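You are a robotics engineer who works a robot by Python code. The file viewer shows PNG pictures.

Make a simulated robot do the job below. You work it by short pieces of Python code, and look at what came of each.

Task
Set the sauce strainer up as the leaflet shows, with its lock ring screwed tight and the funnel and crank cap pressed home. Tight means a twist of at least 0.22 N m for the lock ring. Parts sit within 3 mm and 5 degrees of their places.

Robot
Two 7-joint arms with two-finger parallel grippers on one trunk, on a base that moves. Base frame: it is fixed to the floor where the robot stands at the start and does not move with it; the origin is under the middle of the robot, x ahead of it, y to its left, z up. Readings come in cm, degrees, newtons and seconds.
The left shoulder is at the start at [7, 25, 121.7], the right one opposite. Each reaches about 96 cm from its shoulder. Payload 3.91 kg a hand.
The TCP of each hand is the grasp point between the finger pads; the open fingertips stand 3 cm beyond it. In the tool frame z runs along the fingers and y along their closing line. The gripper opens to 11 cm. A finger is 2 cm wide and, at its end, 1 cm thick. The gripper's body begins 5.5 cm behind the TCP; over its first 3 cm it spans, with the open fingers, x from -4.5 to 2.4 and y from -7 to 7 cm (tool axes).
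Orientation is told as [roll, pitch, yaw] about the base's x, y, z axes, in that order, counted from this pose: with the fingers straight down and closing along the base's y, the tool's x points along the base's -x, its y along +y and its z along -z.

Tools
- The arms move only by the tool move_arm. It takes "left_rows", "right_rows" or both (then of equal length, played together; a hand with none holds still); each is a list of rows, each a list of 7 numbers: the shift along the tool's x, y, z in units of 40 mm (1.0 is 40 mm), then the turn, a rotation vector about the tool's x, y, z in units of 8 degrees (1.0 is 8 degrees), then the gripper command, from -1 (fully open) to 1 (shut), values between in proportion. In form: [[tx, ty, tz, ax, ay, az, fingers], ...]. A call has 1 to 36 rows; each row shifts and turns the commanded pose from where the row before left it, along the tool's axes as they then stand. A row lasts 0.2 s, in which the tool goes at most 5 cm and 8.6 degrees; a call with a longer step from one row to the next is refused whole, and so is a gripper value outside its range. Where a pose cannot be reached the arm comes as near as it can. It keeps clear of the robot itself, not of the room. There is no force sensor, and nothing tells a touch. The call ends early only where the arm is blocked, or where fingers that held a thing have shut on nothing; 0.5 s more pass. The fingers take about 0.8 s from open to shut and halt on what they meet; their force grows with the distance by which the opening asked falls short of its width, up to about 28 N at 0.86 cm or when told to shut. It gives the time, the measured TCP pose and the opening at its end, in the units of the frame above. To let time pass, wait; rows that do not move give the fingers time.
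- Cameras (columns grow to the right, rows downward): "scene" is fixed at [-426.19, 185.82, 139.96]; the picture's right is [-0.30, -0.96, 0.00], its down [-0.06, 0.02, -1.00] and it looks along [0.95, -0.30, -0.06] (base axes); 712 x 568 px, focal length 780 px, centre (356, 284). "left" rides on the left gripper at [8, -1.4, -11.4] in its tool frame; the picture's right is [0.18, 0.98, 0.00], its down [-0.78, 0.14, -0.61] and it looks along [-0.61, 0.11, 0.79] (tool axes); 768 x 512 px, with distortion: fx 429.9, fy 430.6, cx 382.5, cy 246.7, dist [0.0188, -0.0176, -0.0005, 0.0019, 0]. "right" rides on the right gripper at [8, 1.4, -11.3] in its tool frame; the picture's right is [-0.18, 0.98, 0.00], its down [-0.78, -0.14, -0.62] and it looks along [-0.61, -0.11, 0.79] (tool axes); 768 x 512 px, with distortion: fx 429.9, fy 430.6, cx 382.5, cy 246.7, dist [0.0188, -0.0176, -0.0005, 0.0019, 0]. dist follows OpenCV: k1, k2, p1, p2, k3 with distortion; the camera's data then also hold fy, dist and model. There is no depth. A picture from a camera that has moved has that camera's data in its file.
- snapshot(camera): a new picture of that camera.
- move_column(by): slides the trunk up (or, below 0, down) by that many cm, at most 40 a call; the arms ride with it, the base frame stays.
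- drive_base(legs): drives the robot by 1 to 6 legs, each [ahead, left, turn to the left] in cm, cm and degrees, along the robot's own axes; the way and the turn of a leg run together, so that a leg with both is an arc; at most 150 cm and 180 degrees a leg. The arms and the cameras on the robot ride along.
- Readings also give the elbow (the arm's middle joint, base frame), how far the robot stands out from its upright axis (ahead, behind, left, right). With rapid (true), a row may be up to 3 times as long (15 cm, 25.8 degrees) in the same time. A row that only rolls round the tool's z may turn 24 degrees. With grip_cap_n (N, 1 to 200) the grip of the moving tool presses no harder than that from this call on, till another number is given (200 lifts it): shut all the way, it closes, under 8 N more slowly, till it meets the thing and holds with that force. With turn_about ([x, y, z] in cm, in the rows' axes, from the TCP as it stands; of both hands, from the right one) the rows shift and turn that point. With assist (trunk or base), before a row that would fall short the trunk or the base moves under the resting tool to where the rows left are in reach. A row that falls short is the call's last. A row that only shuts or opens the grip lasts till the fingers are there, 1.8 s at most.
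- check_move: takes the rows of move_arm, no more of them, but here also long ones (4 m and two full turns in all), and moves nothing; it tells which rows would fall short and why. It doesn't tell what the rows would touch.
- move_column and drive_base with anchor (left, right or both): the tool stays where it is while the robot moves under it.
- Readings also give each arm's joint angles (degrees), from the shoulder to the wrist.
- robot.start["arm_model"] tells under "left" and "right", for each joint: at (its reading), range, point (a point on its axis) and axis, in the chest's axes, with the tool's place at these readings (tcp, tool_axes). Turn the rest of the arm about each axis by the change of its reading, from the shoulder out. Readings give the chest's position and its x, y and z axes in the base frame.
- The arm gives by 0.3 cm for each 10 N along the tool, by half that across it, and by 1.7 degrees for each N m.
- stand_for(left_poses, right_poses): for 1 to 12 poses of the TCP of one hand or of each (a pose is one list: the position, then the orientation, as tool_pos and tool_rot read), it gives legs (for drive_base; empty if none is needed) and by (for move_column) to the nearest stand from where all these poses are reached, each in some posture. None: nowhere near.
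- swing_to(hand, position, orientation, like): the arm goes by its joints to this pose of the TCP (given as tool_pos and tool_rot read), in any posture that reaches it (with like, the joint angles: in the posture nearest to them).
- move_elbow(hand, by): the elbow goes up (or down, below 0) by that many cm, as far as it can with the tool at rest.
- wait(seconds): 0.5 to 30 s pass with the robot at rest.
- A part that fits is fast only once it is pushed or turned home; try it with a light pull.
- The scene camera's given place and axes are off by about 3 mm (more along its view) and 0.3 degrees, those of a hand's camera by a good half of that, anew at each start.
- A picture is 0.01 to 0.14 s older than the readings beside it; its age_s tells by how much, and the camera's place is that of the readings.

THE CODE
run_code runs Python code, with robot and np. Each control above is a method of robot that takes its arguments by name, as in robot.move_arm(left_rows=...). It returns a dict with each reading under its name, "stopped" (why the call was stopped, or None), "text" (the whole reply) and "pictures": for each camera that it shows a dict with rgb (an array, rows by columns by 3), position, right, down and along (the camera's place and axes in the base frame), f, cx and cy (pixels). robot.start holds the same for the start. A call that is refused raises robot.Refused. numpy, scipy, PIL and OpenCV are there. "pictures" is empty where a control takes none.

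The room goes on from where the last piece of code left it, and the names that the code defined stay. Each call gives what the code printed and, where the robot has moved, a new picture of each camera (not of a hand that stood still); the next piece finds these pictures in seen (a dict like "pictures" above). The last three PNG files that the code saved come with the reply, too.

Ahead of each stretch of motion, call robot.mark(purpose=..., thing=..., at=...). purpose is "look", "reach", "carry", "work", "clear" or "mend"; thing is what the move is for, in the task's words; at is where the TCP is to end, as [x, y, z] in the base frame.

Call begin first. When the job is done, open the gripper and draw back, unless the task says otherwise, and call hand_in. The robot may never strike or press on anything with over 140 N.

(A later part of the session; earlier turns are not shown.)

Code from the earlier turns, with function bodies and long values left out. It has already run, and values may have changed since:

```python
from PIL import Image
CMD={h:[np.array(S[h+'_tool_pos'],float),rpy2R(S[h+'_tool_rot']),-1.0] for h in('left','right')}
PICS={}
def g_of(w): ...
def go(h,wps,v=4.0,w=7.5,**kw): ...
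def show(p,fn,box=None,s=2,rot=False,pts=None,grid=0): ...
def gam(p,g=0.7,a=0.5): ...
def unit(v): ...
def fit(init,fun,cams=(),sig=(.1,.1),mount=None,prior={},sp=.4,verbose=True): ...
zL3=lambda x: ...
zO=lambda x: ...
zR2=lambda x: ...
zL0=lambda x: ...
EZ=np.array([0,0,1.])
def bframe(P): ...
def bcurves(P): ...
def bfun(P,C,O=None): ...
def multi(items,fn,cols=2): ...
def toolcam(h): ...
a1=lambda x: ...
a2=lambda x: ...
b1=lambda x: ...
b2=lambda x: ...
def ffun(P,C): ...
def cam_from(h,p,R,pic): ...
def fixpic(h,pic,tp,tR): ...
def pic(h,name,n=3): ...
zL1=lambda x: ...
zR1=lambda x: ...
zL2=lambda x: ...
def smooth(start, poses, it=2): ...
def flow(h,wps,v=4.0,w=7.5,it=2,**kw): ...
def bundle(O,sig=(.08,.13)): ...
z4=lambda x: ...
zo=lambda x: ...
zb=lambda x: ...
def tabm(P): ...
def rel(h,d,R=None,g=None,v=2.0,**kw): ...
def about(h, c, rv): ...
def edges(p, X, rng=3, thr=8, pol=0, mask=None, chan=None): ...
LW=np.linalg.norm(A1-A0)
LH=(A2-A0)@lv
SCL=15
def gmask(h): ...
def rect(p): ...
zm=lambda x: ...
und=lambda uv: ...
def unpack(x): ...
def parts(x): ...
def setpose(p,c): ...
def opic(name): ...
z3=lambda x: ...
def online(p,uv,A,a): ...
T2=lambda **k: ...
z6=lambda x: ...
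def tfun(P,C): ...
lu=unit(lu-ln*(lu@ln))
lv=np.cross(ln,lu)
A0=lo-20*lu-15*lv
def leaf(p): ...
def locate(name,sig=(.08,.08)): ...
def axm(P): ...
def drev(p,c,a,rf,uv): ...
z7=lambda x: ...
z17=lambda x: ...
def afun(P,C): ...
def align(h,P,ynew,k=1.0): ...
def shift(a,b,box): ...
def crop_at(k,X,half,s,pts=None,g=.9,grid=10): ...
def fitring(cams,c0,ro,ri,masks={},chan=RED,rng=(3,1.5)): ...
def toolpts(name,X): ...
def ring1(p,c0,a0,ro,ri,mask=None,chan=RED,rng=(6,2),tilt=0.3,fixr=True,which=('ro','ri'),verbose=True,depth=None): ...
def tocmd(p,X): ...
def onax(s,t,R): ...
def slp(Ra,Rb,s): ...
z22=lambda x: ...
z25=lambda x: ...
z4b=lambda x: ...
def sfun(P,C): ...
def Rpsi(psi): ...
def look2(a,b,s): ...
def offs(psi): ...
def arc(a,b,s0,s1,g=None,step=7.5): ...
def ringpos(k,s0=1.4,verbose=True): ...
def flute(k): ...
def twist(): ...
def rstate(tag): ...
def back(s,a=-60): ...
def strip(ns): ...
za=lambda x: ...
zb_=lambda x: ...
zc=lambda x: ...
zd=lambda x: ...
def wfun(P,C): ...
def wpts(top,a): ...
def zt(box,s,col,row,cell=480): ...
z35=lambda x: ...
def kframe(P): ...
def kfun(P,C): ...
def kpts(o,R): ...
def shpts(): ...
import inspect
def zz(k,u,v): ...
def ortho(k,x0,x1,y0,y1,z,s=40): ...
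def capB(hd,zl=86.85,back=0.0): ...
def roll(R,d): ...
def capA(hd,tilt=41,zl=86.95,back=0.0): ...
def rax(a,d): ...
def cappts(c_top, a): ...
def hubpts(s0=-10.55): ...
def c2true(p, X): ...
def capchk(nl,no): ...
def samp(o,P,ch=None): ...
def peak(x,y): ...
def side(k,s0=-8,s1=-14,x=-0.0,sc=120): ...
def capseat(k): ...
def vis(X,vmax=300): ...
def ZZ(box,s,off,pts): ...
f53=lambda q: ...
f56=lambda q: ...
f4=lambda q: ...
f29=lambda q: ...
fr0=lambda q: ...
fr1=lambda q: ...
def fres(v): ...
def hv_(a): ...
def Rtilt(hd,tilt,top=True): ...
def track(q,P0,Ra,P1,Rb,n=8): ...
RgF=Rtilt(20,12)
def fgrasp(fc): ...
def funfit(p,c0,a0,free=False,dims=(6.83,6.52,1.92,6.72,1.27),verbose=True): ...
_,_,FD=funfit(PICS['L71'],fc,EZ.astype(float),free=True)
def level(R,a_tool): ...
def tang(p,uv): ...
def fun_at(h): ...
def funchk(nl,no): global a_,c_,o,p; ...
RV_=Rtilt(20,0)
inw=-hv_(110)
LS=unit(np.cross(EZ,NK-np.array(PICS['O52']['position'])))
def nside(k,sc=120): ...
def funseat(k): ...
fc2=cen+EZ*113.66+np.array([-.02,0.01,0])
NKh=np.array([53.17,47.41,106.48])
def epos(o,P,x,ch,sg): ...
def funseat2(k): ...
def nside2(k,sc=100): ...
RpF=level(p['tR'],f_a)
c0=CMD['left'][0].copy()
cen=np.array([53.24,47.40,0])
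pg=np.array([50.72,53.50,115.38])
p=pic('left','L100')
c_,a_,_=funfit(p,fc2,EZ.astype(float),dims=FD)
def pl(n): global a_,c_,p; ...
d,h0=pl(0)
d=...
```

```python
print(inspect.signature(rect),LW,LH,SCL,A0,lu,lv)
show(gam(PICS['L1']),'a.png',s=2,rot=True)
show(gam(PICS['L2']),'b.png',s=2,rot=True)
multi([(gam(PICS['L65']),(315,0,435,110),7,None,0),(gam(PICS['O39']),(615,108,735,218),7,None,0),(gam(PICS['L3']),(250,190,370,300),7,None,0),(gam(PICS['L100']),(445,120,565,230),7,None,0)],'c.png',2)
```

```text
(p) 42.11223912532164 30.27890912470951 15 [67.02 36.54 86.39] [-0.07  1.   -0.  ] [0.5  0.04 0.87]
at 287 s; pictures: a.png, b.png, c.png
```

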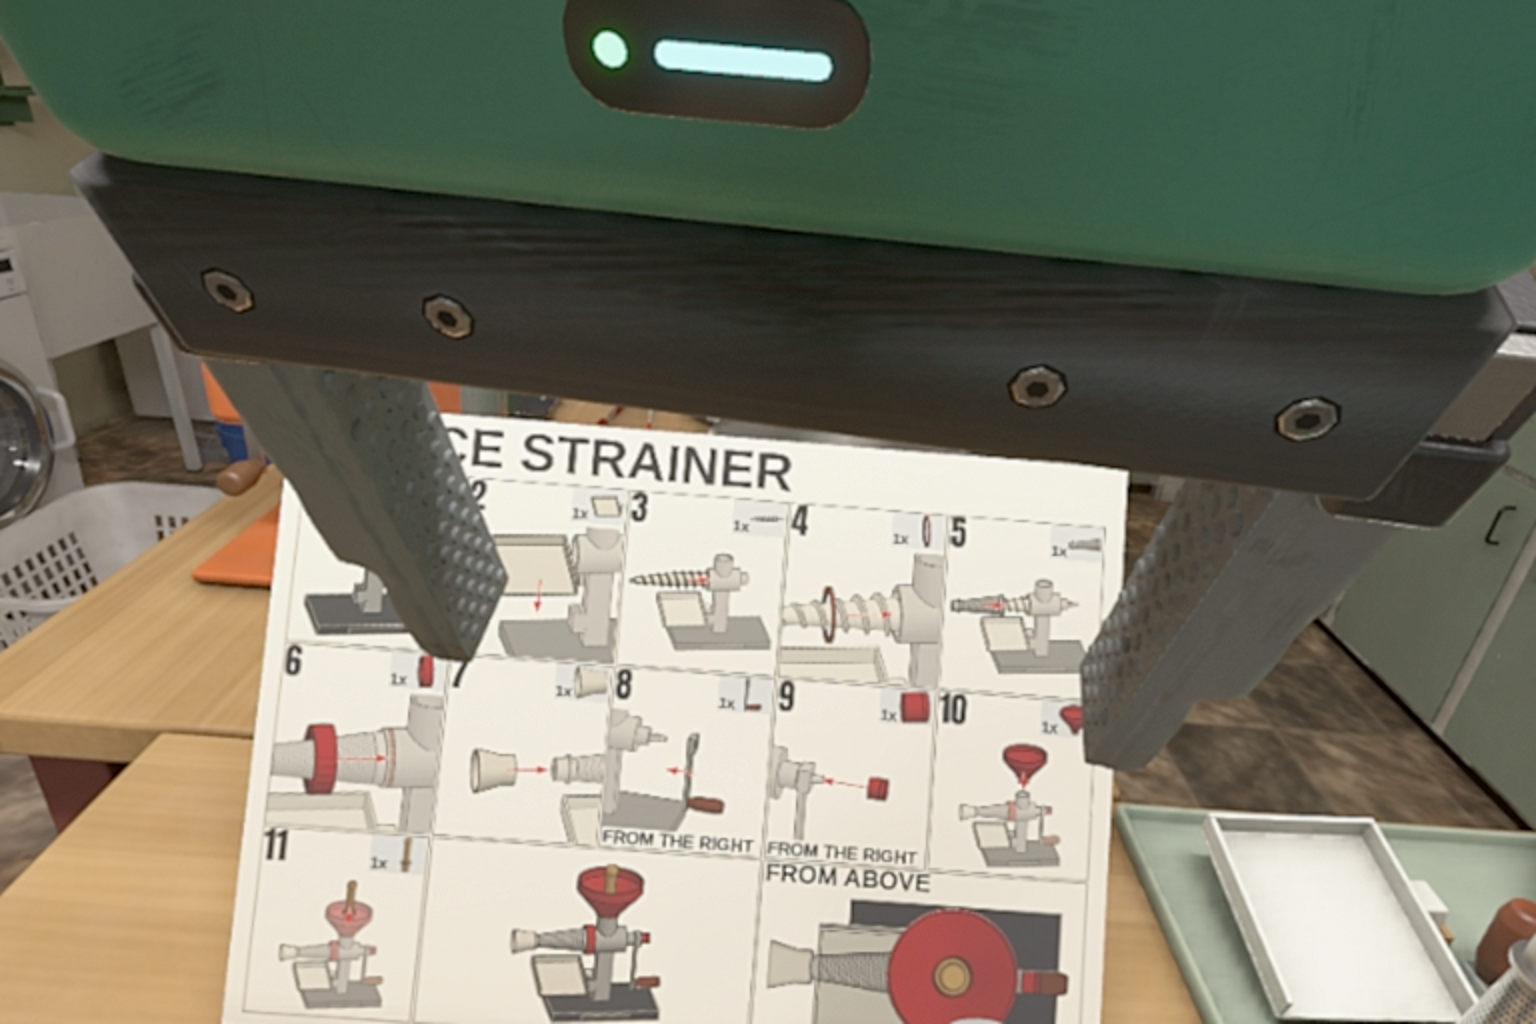

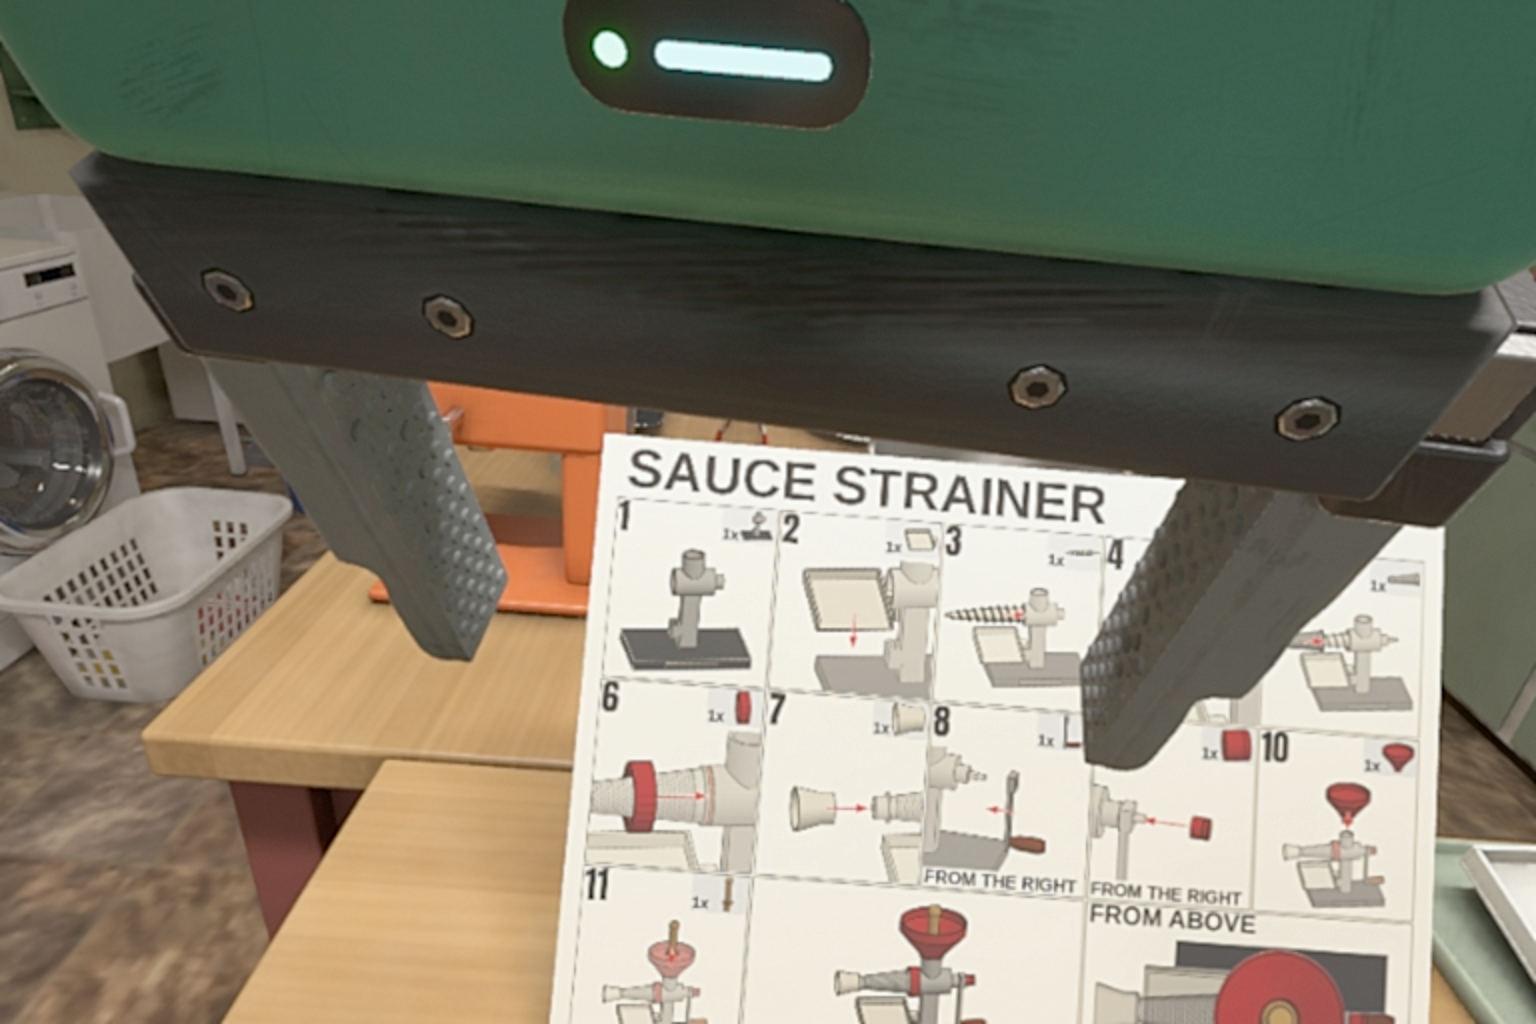

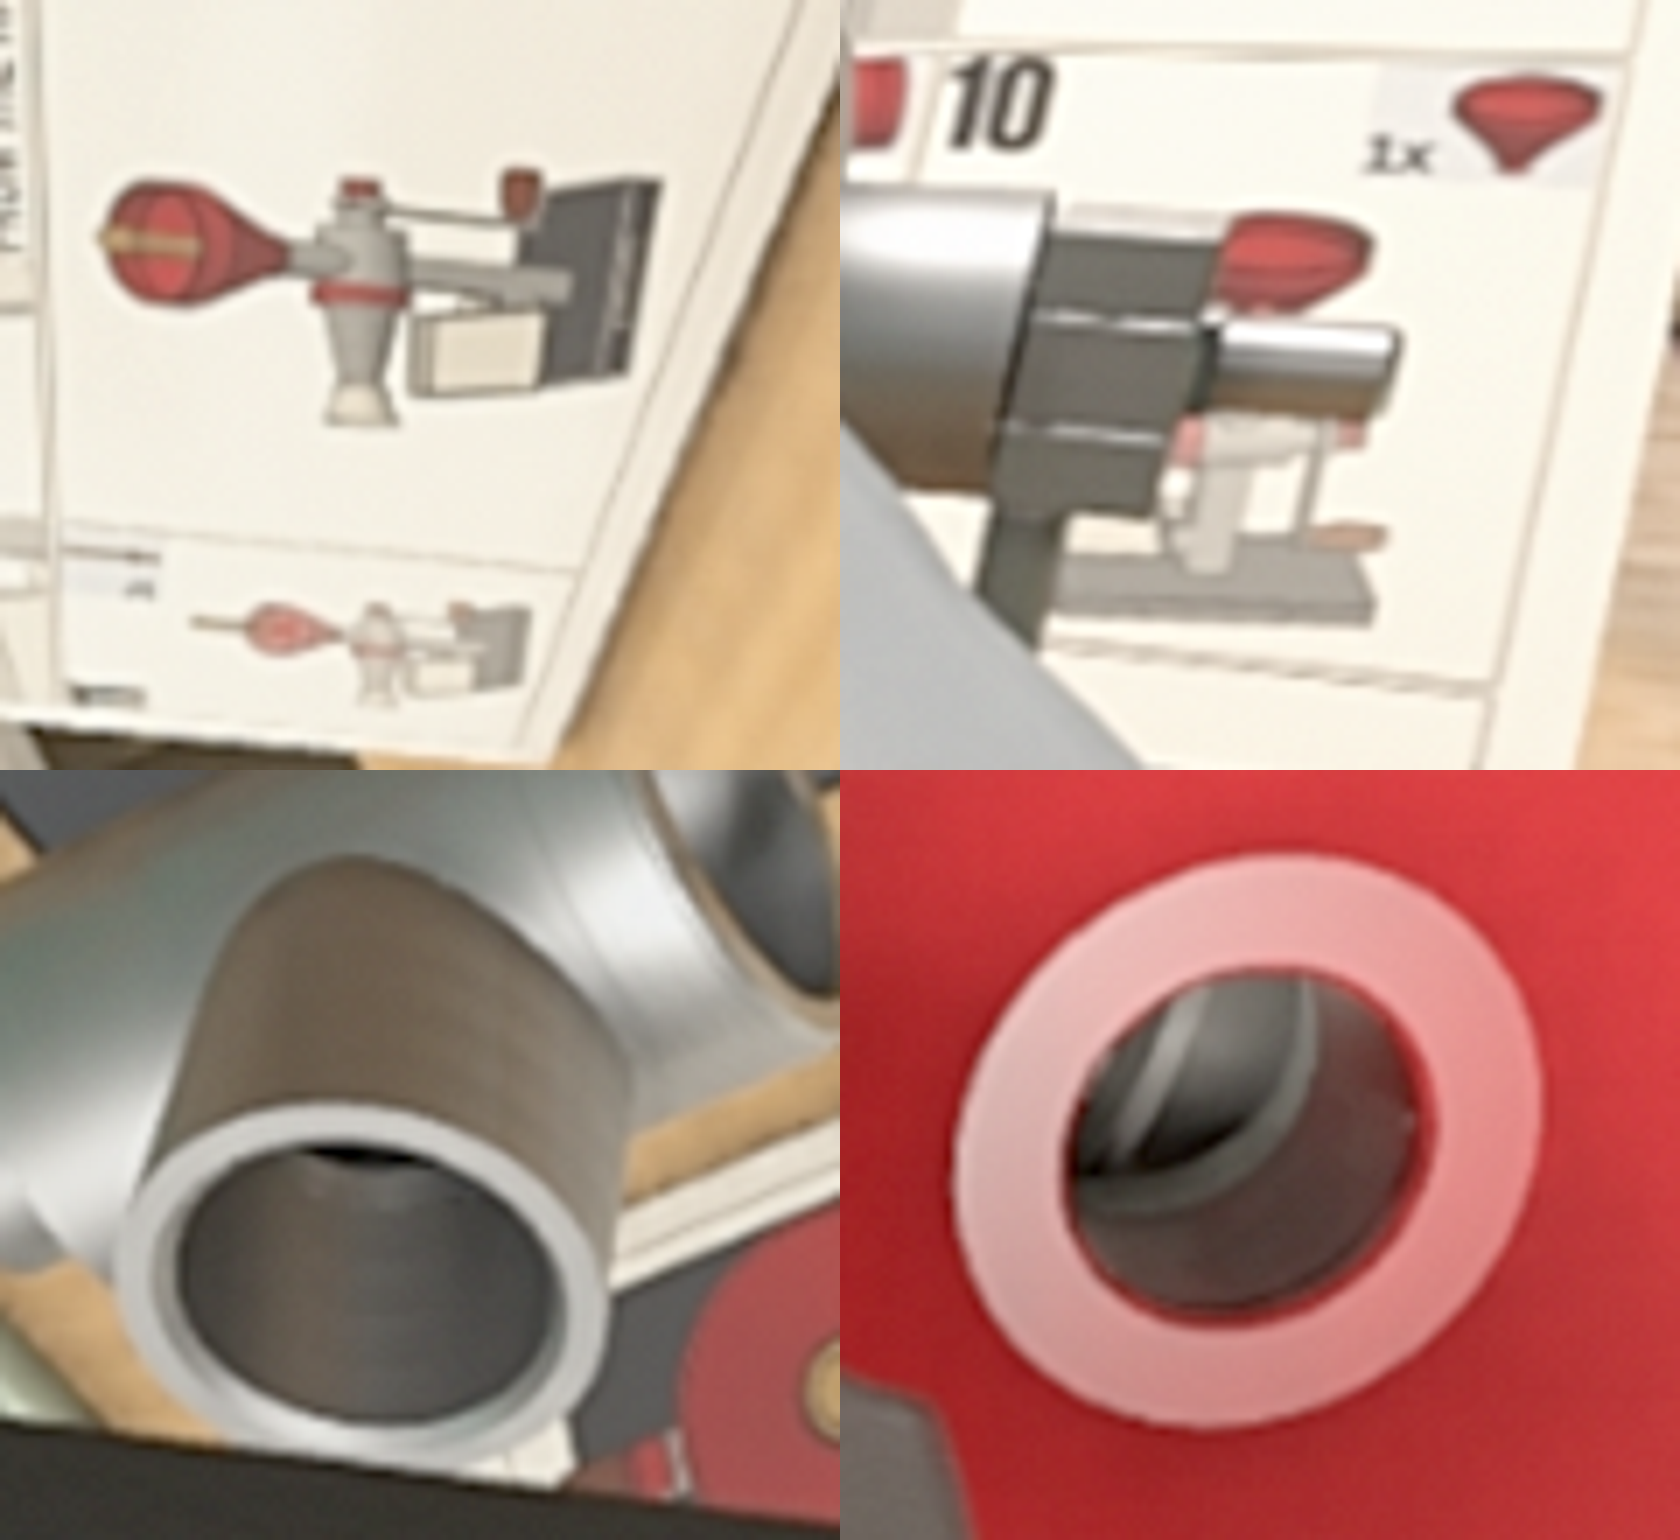

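```python
robot.mark(purpose='work',thing='funnel',at=list(map(float,pg)))
go('left',[(None,None,1.0)],grip_cap_n=200)
p=pic('left','L101'); opic('O73'); c_,a_,_=funfit(p,c_,a_,dims=FD); print(funseat2('O73'))
f_c=p['tR'].T@(c_-p['tp']); f_a=p['tR'].T@a_; print(f_c,np.degrees(f_a))
c0=CMD['left'][0].copy()
go('left',[(c0+EZ*0.2+inw*.04,None,None)],quiet=True); pl(5)
go('left',[(c0+EZ*0.5+inw*.04,None,None)],quiet=True); pl(6)
for k in ['L%d'%i for i in list(range(72,78))+list(range(80,97))]:
    q=PICS[k]; c1,a1,_=funfit(q,q['tp']+q['tR']@f_c,q['tR']@f_a,dims=FD,verbose=False)
    print(k,'gap %.2f'%(c1[2]-113.67),(q['tR'].T@(c1-q['tp'])).round(2),np.degrees(q['tR'].T@a1)[:2].round(2))
```

```text
t 287.6 stopped None
left [ 50.66  53.53 115.65] [   0.    11.8 -160.1] open 0.2 err [-0.04 -0.04  0.09] [-0.07  0.19 -0.1 ] q [126.5, 69.6, -111.6, 117.9, 95.8, -91.0, -113.9]
[65, 91, 61] rms 0.37 c [ 53.18  47.39 113.88] tilt [ 0.46 -0.1 ] [6.83 6.51 1.92 7.07 1.29]
O73 neck 0.026 ref -4.178 | lat 0.069  height 4.969  L-R -0.136  R2 5.063
[-0.14  6.66  1.84] [ 12.06   0.27 -56.01]
in tool [-0.13  6.66  1.86] [12.07  0.46] tcp [ 50.64  53.58 115.85] err [-0.07  0.05  0.09] 
    Op5 neck 0.008 ref -4.175 | lat 0.055  height 5.137  L-R -0.061  R2 5.185
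in tool [-0.13  6.66  1.86] [12.05  0.43] tcp [ 50.72  53.51 116.12] err [ 0.01 -0.01  0.06] 
    Op6 neck 0.019 ref -4.177 | lat 0.064  height 5.399  L-R -0.076  R2 5.456
L72 gap -17.80 [0.03 6.65 1.56] [12.15 -0.62]
L73 gap -11.04 [-0.16  6.68  1.75] [11.93  0.61]
L74 gap 3.47 [-0.18  6.67  1.74] [12.15  1.25]
L75 gap 2.60 [-0.18  6.67  1.74] [12.14  1.25]
L76 gap 1.68 [-0.16  6.67  1.71] [12.11  1.12]
L77 gap 0.14 [-0.16  6.67  1.71] [12.1   1.09]
L80 gap -0.01 [-0.1   6.64  1.75] [11.71  0.01]
L81 gap -0.01 [-0.1   6.66  1.79] [11.79 -0.15]
L82 gap 0.12 [-0.14  6.66  1.86] [11.69  0.55]
L83 gap 0.42 [-0.14  6.66  1.88] [11.64  0.66]
L84 gap 0.56 [-0.17  6.66  1.88] [11.69  0.68]
L85 gap 2.85 [-0.2   6.66  1.91] [11.64  1.03]
L86 gap 1.66 [-0.21  6.66  1.91] [11.63  1.08]
L87 gap 0.20 [-0.21  6.66  1.92] [11.63  1.16]
L88 gap -0.03 [-0.21  6.66  1.87] [11.79  0.89]
L89 gap 0.01 [-0.19  6.65  1.85] [12.    0.57]
L90 gap 0.01 [-0.21  6.65  1.84] [12.6   0.66]
L91 gap 0.11 [-0.19  6.66  1.88] [12.59  1.02]
L92 gap 0.41 [-0.2   6.66  1.9 ] [12.55  1.16]
L93 gap 2.74 [-0.2   6.67  1.91] [12.56  1.19]
L94 gap 1.64 [-0.2   6.66  1.9 ] [12.6   1.12]
L95 gap 0.45 [-0.2   6.66  1.9 ] [12.57  1.22]
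L96 gap 0.01 [-0.19  6.66  1.89] [12.57  1.11]
at 289 s; pictures: scene, left
```

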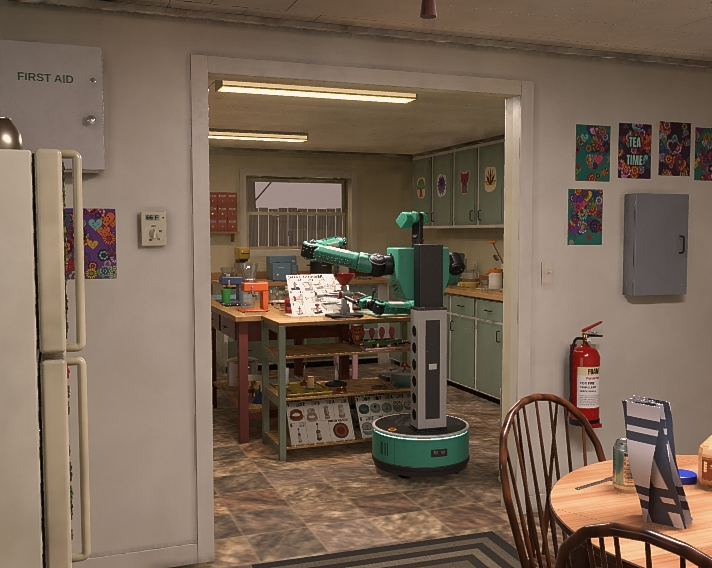

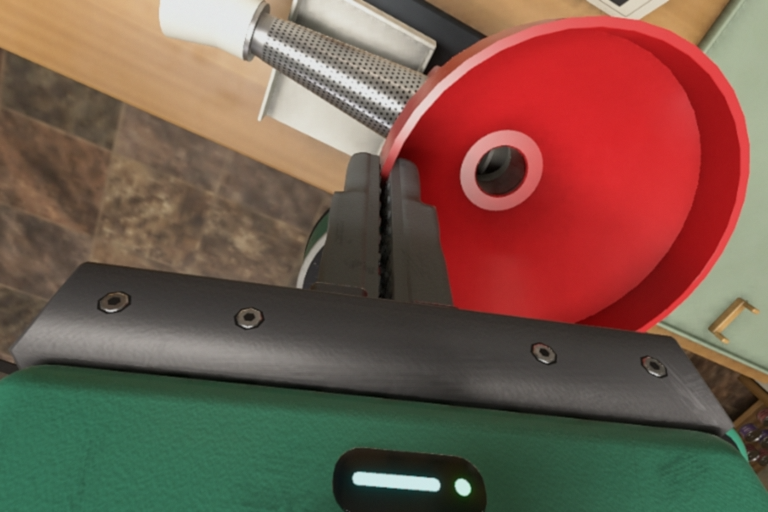

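```python
go('left',[(CMD['left'][0]+EZ*2.0,None,None,.8),(CMD['left'][0]+EZ*5.2,None,None,1.6)])
p=pic('left','L102'); c_,a_,_=funfit(p,p['tp']+p['tR']@f_c,p['tR']@f_a,dims=FD)
f_c=p['tR'].T@(c_-p['tp']); f_a=p['tR'].T@a_
CMD['left'][0]=p['tp'].copy();CMD['left'][1]=p['tR'].copy(); RpF=level(p['tR'],f_a)
go('left',[(fun_at(0.4)+inw*.05,RpF,None,.9)])
funchk('L103','O74')
```

```text
t 290.2 stopped None
left [ 50.52  53.49 121.26] [  -0.3   11.7 -160.1] open 0.2 err [-0.19 -0.04  0.  ] [ 0.17  0.38 -0.04] q [129.6, 67.5, -107.3, 114.3, 100.3, -97.1, -115.1]
[65, 92, 61] rms 0.38 c [ 53.1   47.34 119.32] tilt [ 0.79 -1.05] [6.83 6.51 1.92 7.07 1.29]
t 291.2 stopped None
left [ 50.73  53.7  118.14] [   0.8   12.4 -159.8] open 0.2 err [0.04 0.12 0.06] [ 0.26 -0.19  0.06] q [128.2, 69.4, -109.8, 116.8, 97.6, -92.9, -114.6]
[65, 92, 61] rms 0.4 c [ 53.24  47.5  116.35] tilt [-0.14 -0.35] [6.83 6.51 1.92 7.07 1.29]
tip-neck [0.09 0.15 0.47]
at 291 s; pictures: scene, left, a.png
```

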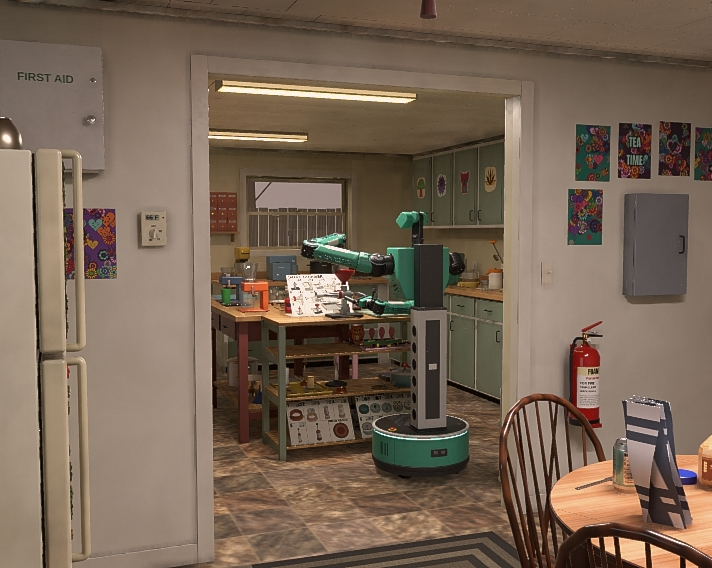

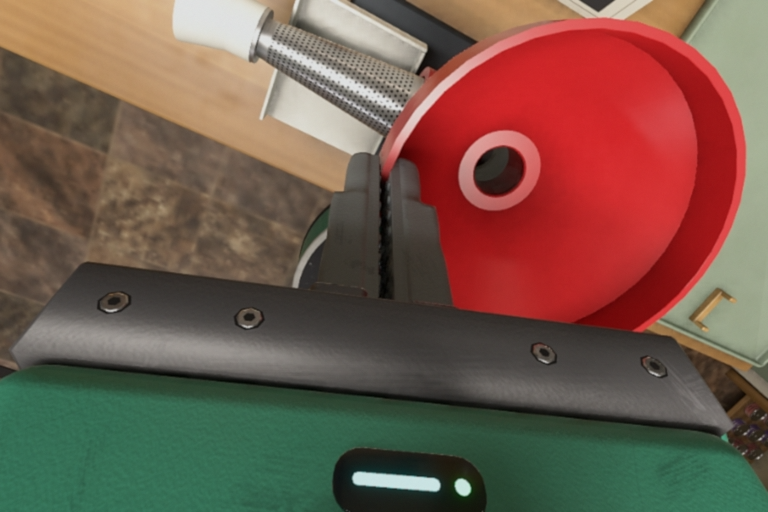

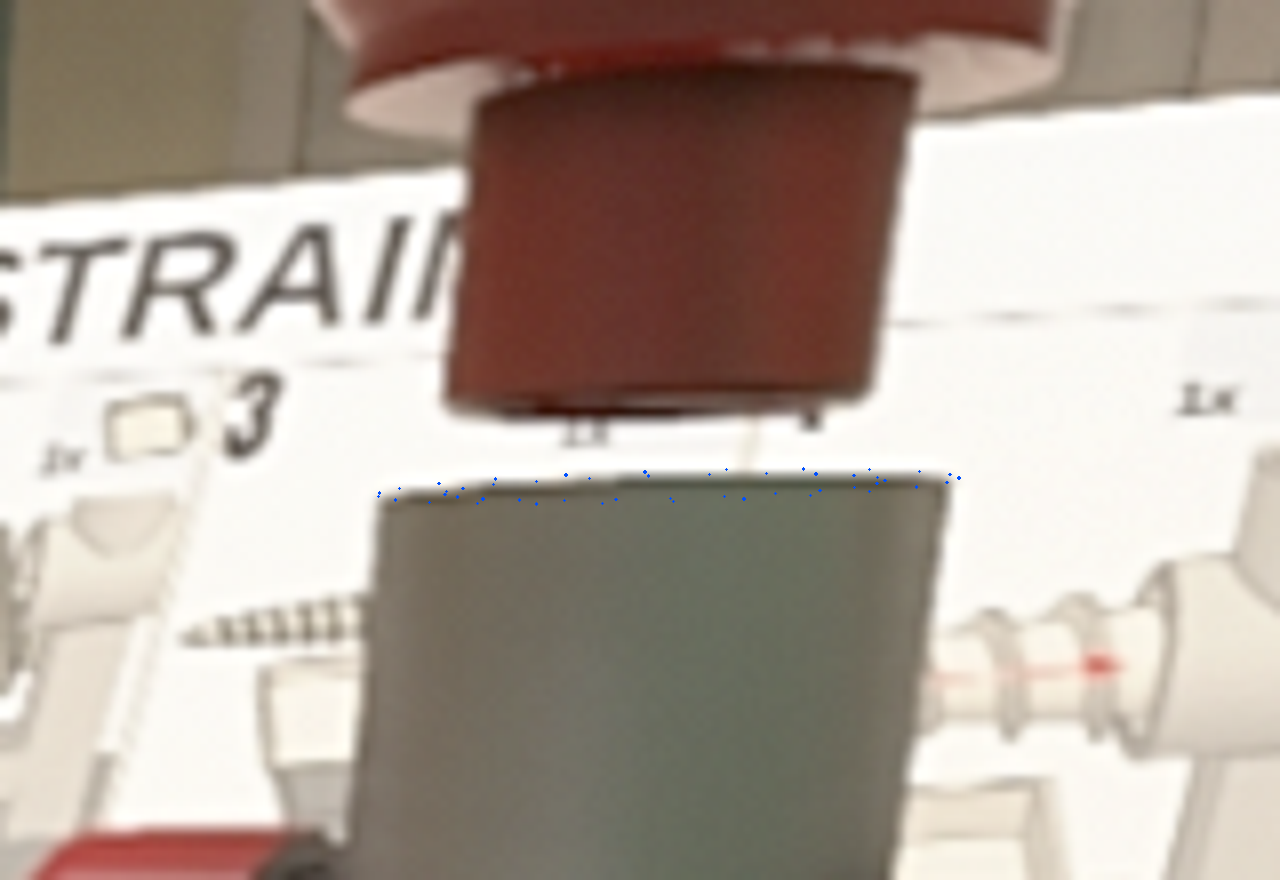

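```python
c0=CMD['left'][0]+inw*0.06+np.array([-.05,0,0])
go('left',[(c0-EZ*0.15,None,None),(c0-EZ*1.0,None,None,.43)])
funchk('L104','O75')
if np.degrees(np.linalg.norm(a_[:2]))<1.3 and (c_-a_*9.4-NKh)[2]<-0.3:
    h=(c_-a_*9.4-NKh)[2]
    go('left',[(CMD['left'][0]-EZ*(1.72+h),None,None,.45)])
    funchk('L105','O76'); print(p['tR'].T@(c_-p['tp']),np.degrees(p['tR'].T@a_),funseat2('O76'))
    robot.mark(purpose='clear',thing='funnel',at=list(map(float,CMD['left'][0]+EZ*3)))
    go('left',[(None,None,g_of(1.7))])
    funchk('L106','O77'); print(funseat2('O77'))
    Image.fromarray(np.vstack([nside('O76'),nside('O77')])).save('a.png')
```

```text
t 292.3 stopped None
left [ 50.71  53.61 117.14] [   0.9   12.1 -159.9] open 0.2 err [0.05 0.09 0.06] [ 0.07  0.06 -0.06] q [127.1, 69.7, -110.0, 117.3, 96.8, -91.9, -114.3]
[65, 92, 61] rms 0.4 c [ 53.19  47.4  115.31] tilt [ 0.03 -0.2 ] [6.83 6.51 1.92 7.07 1.29]
tip-neck [ 0.02  0.02 -0.57]
t 293.1 stopped None
left [ 50.75  53.6  115.98] [   0.7   12.4 -159.9] open 0.2 err [0.09 0.08 0.05] [ 0.35 -0.16 -0.02] q [126.0, 69.9, -110.4, 118.1, 95.6, -90.8, -113.8]
[65, 92, 61] rms 0.36 c [ 53.3   47.37 114.17] tilt [-0.06 -0.59] [6.83 6.51 1.92 7.07 1.29]
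tip-neck [ 0.14  0.05 -1.71]
[-0.21  6.66  1.93] [ 12.09   1.21 -55.99] O76 neck 0.004 ref -4.169 | lat -0.022  height 5.369  L-R 0.127  R2 5.322
t 293.7 stopped None
left [ 50.72  53.54 115.95] [   0.7   12.3 -159.8] open 1.72 err [0.06 0.02 0.02] [ 0.32 -0.06  0.08] q [125.9, 70.0, -110.3, 118.0, 95.7, -90.8, -113.9]
[65, 92, 61] rms 0.35 c [ 53.26  47.36 113.64] tilt [0.17 0.14] [6.83 6.51 1.92 7.07 1.29]
tip-neck [ 0.07 -0.08 -2.24]
O77 neck 0.005 ref -4.176 | lat -0.011  height 4.852  L-R 0.013  R2 4.880
at 294 s; pictures: scene, left, a.png
```

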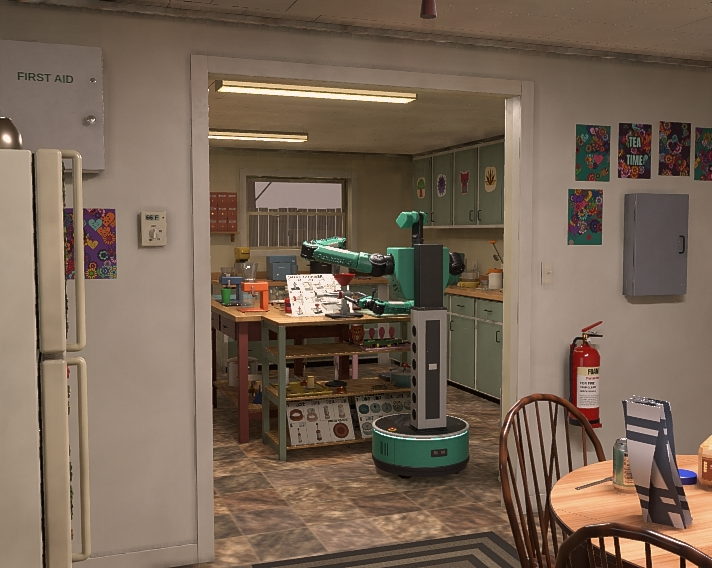

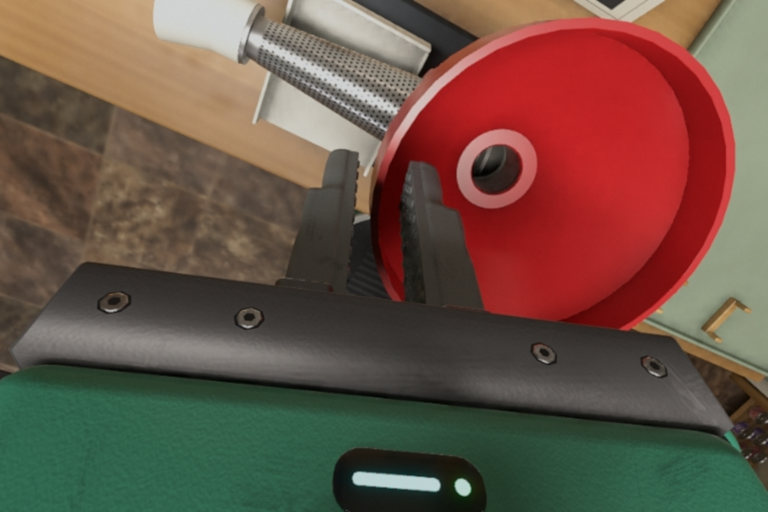

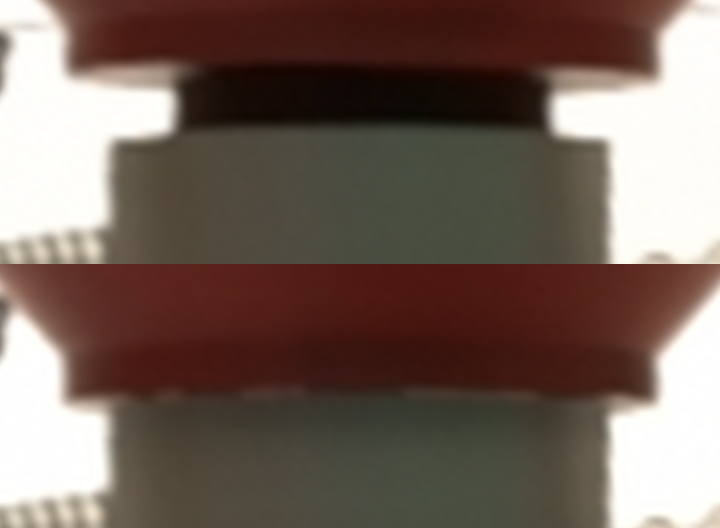

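```python
c0=CMD['left'][0].copy()-EZ*.5
robot.mark(purpose='reach',thing='funnel',at=list(map(float,cen+EZ*110.1)))
go('left',[(c0+EZ*2.2,None,None,2.2),(c0+EZ*3.0+inw*1.0,slp(RpF,RV_,.2),None,2.2),(c0+EZ*2.8+inw*3.3,slp(RpF,RV_,.5),None,2.5),(cen+EZ*116-inw*1.2,RV_,None,2.5),(cen+EZ*113,RV_,None,2.0),(cen+EZ*110.4,RV_,None,1.0)])
def st(n):
    global p
    p=pic('left','Lq%d'%n); opic('Oq%d'%n); d=p['tp']-cen; print('tcp lat %.2f fwd %.2f z %.2f'%(d@LS,d@hv_(20),d[2]),funseat2('Oq%d'%n))
st(0)
robot.mark(purpose='work',thing='funnel',at=list(map(float,cen+EZ*109.9)))
go('left',[(cen+EZ*108.6,None,None,.3),(None,None,None),(None,None,None)],quiet=True); st(1)
go('left',[(cen+EZ*109.70,None,None,.3)],quiet=True); st(2)
go('left',[(cen+EZ*109.70+LS*0.25,None,None,.13)],quiet=True); st(3)
```

```text
t 296.1 stopped None
left [ 53.17  47.42 110.44] [   0.1    0.1 -159.6] open 1.72 err [-0.07  0.02  0.04] [-0.06 -0.13  0.4 ] q [117.9, 58.8, -112.5, 111.1, 103.4, -86.6, -110.7]
tcp lat 0.05 fwd 0.02 z 110.40 Oq0 neck 0.013 ref -4.166 | lat -0.008  height 4.852  L-R -0.001  R2 4.873
tcp lat 0.03 fwd 0.10 z 109.85 Oq1 neck -0.009 ref -4.190 | lat -0.003  height 4.823  L-R -0.000  R2 4.856
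tcp lat 0.08 fwd 0.09 z 109.89 Oq2 neck 0.023 ref -4.183 | lat -0.012  height 4.835  L-R 0.014  R2 4.860
tcp lat 0.16 fwd 0.15 z 109.96 Oq3 neck 0.050 ref -4.198 | lat 0.053  height 4.843  L-R -0.154  R2 4.949
at 300 s; pictures: scene, left
```

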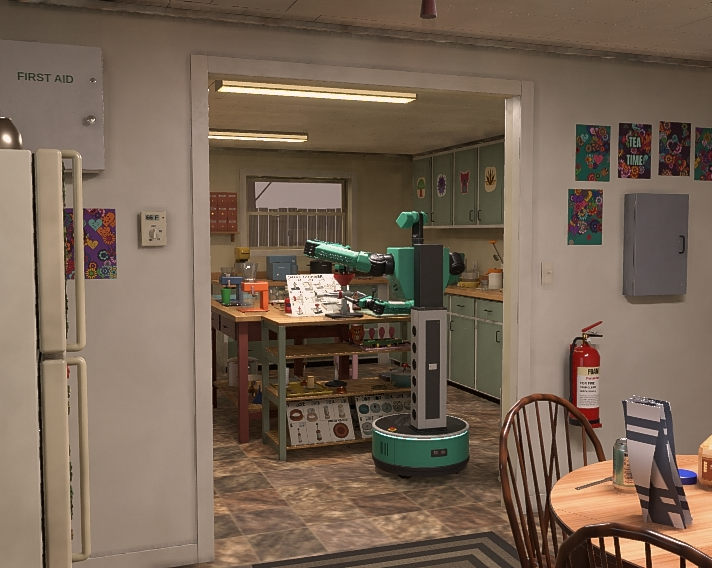

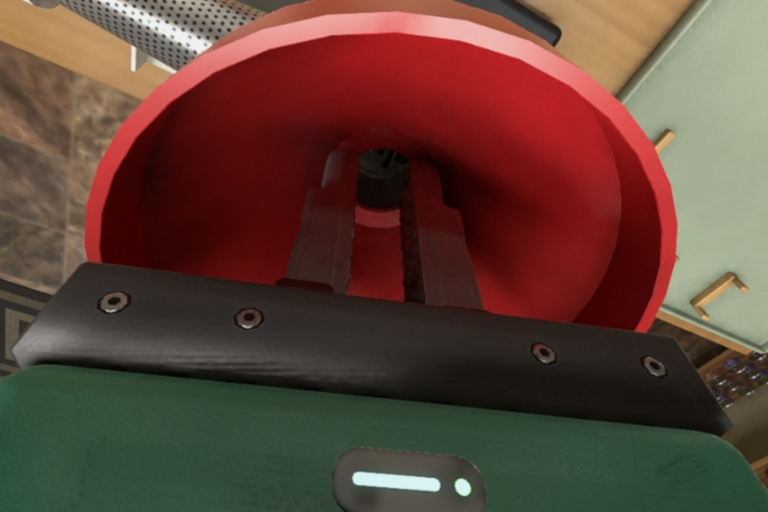

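```python
pg=np.array([50.72,53.55,115.28])
robot.mark(purpose='reach',thing='funnel',at=list(map(float,pg)))
go('left',[(cen+EZ*111+LS*.25,None,None,1.3),(cen+EZ*116-inw*1.2,None,None,2.6),(pg+EZ*2.9+inw*3.3,slp(RV_,RgF,.5),None,2.6),(pg+EZ*3.1+inw*.9,slp(RV_,RgF,.9),None,2.5),(pg+EZ*2.3,RgF,None,2.2),(pg,RgF,None,1.25)])
d,h=pl(7)
if abs(d[1]-6.66)<0.12:
    robot.mark(purpose='work',thing='funnel',at=list(map(float,pg+EZ*4)))
    go('left',[(None,None,1.0)],grip_cap_n=200)
    go('left',[(CMD['left'][0]+EZ*0.3,None,None,.15)]); d,h=pl(8)
```

```text
t 301.8 stopped None
left [ 50.79  53.45 115.48] [  -0.1   12.  -159.9] open 1.73 err [ 0.07 -0.1   0.2 ] [0.09 0.03 0.12] q [125.6, 69.6, -110.8, 118.0, 95.3, -91.1, -113.6]
in tool [-0.19  6.6   1.76] [12.1 -0.2] tcp [ 50.79  53.6  115.49] err [0.07 0.05 0.21] 
    Op7 neck -0.010 ref -4.186 | lat 0.075  height 4.856  L-R -0.178  R2 4.969
t 302.3 stopped None
left [ 50.71  53.68 115.49] [   0.3   12.3 -159.8] open 0.22 err [-0.01  0.13  0.21] [-0.17 -0.38  0.14] q [125.6, 69.9, -110.7, 118.3, 95.1, -90.7, -113.5]
t 303.2 stopped None
left [ 50.61  53.54 115.66] [   0.6   12.1 -159.8] open 0.21 err [-0.11 -0.01  0.08] [-0.52 -0.3   0.07] q [125.8, 70.1, -110.5, 118.1, 95.4, -91.0, -113.8]
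in tool [-0.16  6.66  1.84] [12.48  0.63] tcp [ 50.64  53.6  115.7 ] err [-0.08  0.05  0.12] 
    Op8 neck 0.038 ref -4.179 | lat 0.071  height 5.108  L-R -0.141  R2 5.205
at 303 s; pictures: scene, left
```

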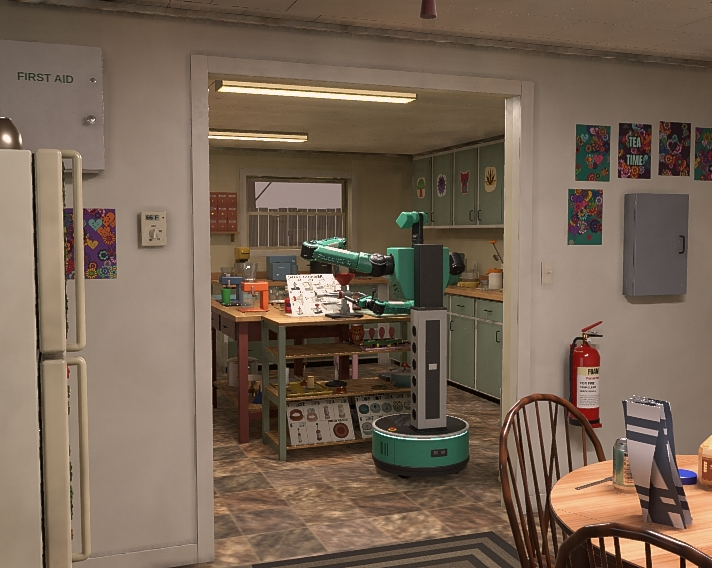

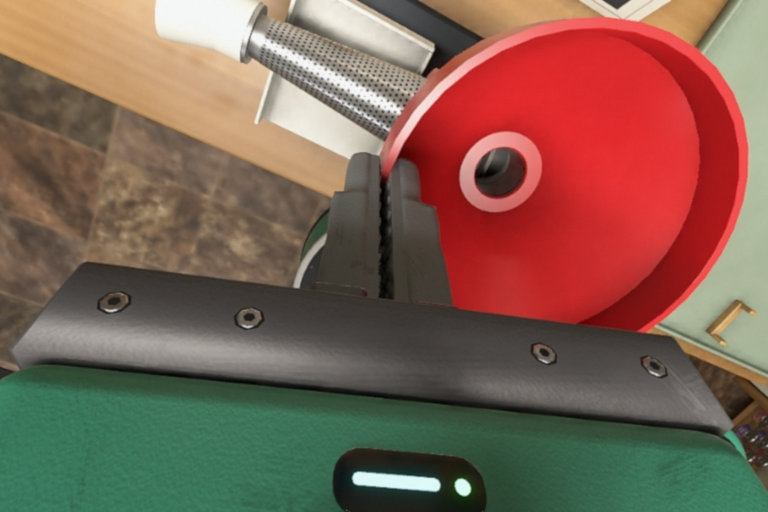

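```python
f_c=p['tR'].T@(c_-p['tp']); f_a=p['tR'].T@a_
go('left',[(CMD['left'][0]+EZ*2.2+inw*.04,None,None,.8),(CMD['left'][0]+EZ*4.5,None,None,1.2)])
p=pic('left','L107'); c_,a_,_=funfit(p,p['tp']+p['tR']@f_c,p['tR']@f_a,dims=FD)
f_c=p['tR'].T@(c_-p['tp']); f_a=p['tR'].T@unit(a_-np.radians([.15,.15,0]))
CMD['left'][0]=p['tp'].copy();CMD['left'][1]=p['tR'].copy(); RpF=level(p['tR'],f_a)
go('left',[(fun_at(0.4)+inw*.1,RpF,None,.7)])
funchk('L108','O78')
```

```text
t 304.7 stopped None
left [ 50.74  53.53 120.36] [   0.2   12.3 -159.8] open 0.21 err [ 0.02 -0.02  0.28] [-0.08 -0.35  0.16] q [130.1, 68.1, -109.1, 115.3, 99.5, -95.3, -114.8]
[65, 92, 61] rms 0.37 c [ 53.26  47.4  118.48] tilt [ 0.57 -0.73] [6.83 6.51 1.92 7.07 1.29]
t 305.7 stopped None
left [ 50.51  53.5  117.84] [   0.8   12.4 -159.7] open 0.21 err [-0.17 -0.03 -0.19] [ 0.34  0.11 -0.04] q [127.7, 69.4, -109.5, 117.1, 97.4, -92.8, -114.1]
[65, 92, 61] rms 0.4 c [ 53.09  47.35 116.01] tilt [ 0.3  -0.28] [6.83 6.51 1.92 7.07 1.29]
tip-neck [-0.12 -0.02  0.13]
at 306 s; pictures: scene, left, a.png
```

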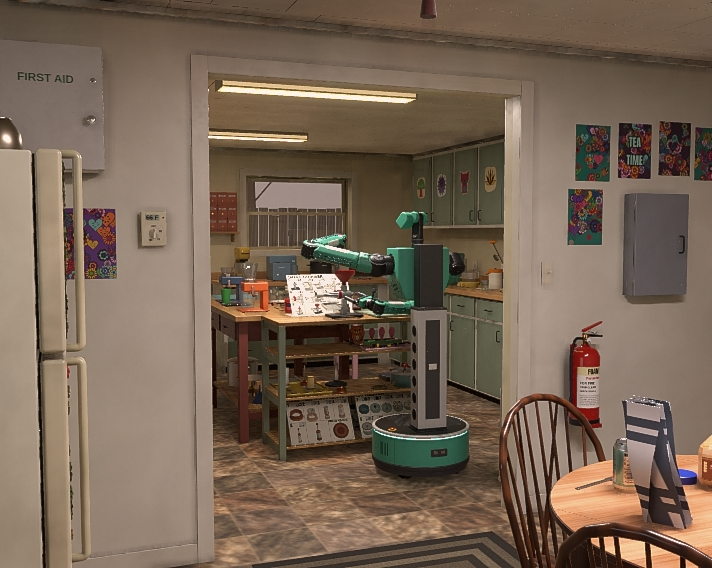

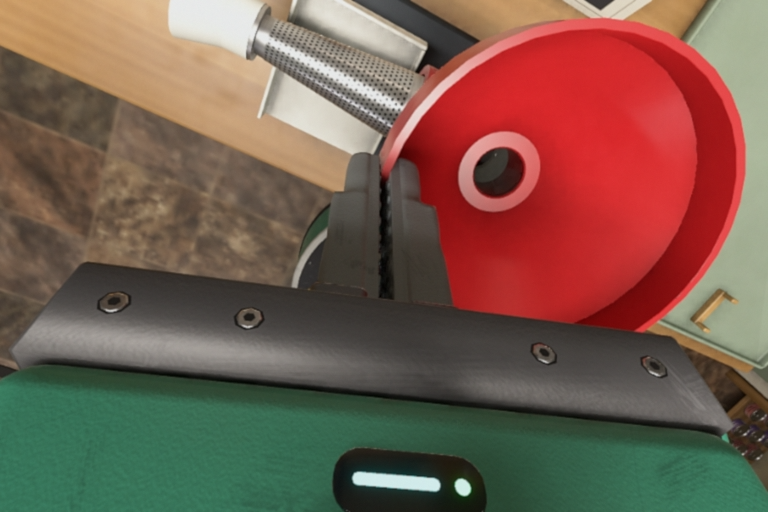

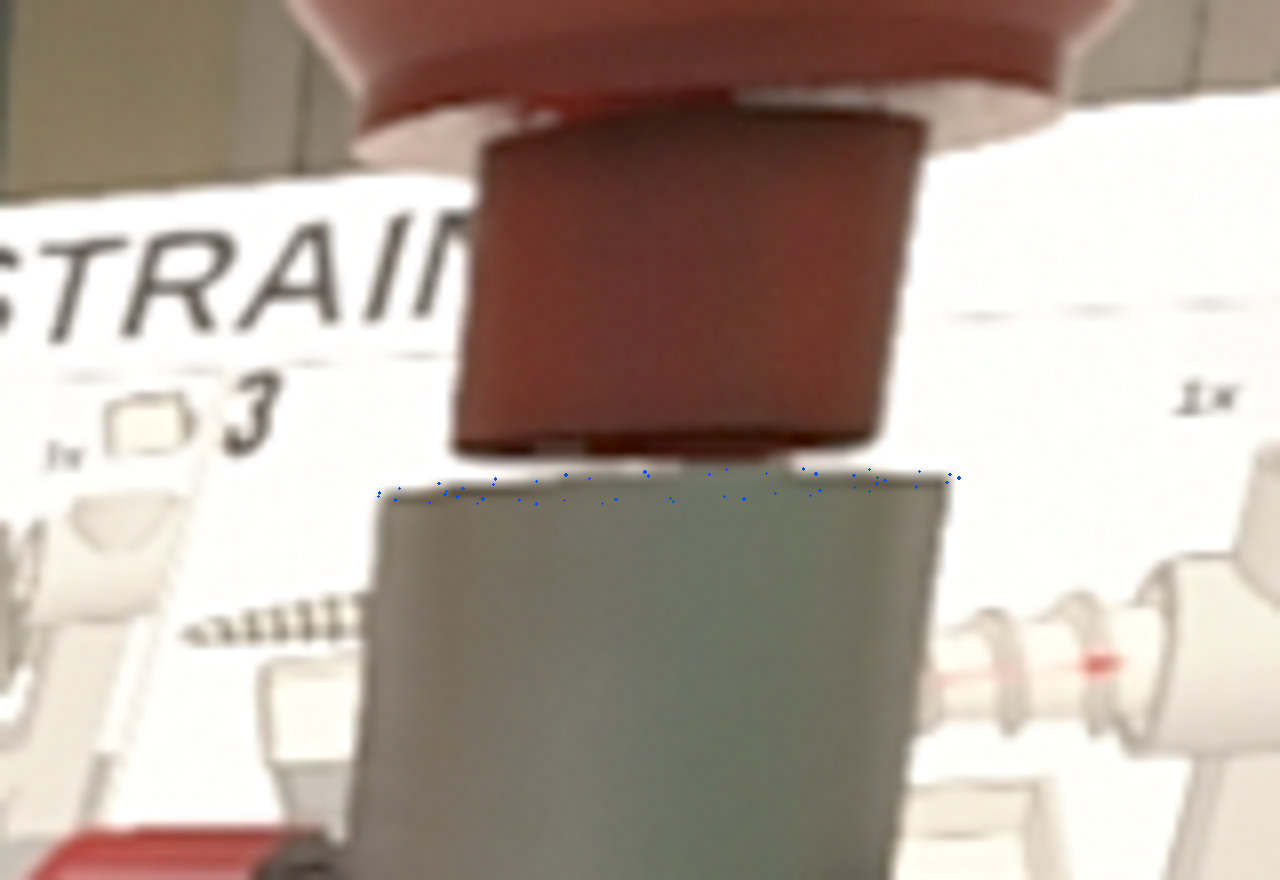

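```python
NN=[10]
def feel():
    global p,c_,a_
    NN[0]+=1; n=NN[0]
    p=pic('left','Lp%d'%n); opic('Op%d'%n); c_,a_,_=funfit(p,p['tp']+p['tR']@f_c,p['tR']@f_a,dims=FD,verbose=False)
    gap=c_[2]-113.67; d=p['tR'].T@(c_-p['tp']); an=np.degrees(p['tR'].T@a_)
    s=funseat2('Op%d'%n) if gap<0.65 else ''
    if s: gap=float(s.split('height')[1].split()[0])-4.855
    print('gap %.2f'%gap,'in tool',d,an[:2],'tilt',np.degrees(a_[:2]),'xy',(c_-a_*7.2-NKh)[:2],'errz %.2f'%(p['tp']-CMD['left'][0])[2],s[s.find('|'):][:13])
    return gap,an[1]
gap,s0=feel()
go('left',[(CMD['left'][0]-EZ*0.1+np.array([.07,0,0]),None,None),(CMD['left'][0]-EZ*1.5+np.array([.07,0,0]),None,None,.12)],quiet=True)
gap,s=feel()
while gap>0.1 and s>s0-0.45 and NN[0]<24:
    go('left',[(CMD['left'][0]-EZ*0.11,None,None,.06)],quiet=True)
    gap,s=feel()
```

```text
gap 2.34 in tool [-0.19  6.67  1.91] [12.48  1.12] tilt [ 0.3  -0.27] xy [-0.11 -0.03] errz -0.20 
gap 0.95 in tool [-0.2   6.66  1.91] [12.41  1.3 ] tilt [ 0.33 -0.47] xy [-0.03 -0.07] errz -0.08 
gap 0.82 in tool [-0.2   6.66  1.92] [12.41  1.32] tilt [ 0.32 -0.46] xy [-0.01 -0.03] errz -0.11 
gap 0.73 in tool [-0.2   6.66  1.92] [12.41  1.34] tilt [ 0.33 -0.46] xy [-0.08 -0.03] errz -0.09 
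gap 0.58 in tool [-0.2   6.66  1.92] [12.4   1.34] tilt [ 0.33 -0.46] xy [ 0.03 -0.11] errz -0.15 | lat -0.003 
gap 0.51 in tool [-0.21  6.67  1.92] [12.41  1.36] tilt [ 0.32 -0.46] xy [ 0.14 -0.13] errz -0.13 | lat -0.011 
gap 0.38 in tool [-0.21  6.67  1.93] [12.4   1.36] tilt [ 0.33 -0.51] xy [ 0.08 -0.08] errz -0.19 | lat -0.028 
gap 0.18 in tool [-0.21  6.67  1.93] [12.41  1.37] tilt [ 0.35 -0.51] xy [-0.06 -0.13] errz -0.26 | lat 0.025  
gap 0.15 in tool [-0.21  6.67  1.93] [12.41  1.38] tilt [ 0.35 -0.5 ] xy [ 0.04 -0.11] errz -0.06 | lat -0.065 
gap 0.09 in tool [-0.21  6.67  1.93] [12.41  1.38] tilt [ 0.34 -0.45] xy [ 0.09 -0.17] errz -0.04 | lat -0.034
at 314 s; pictures: scene, left
```

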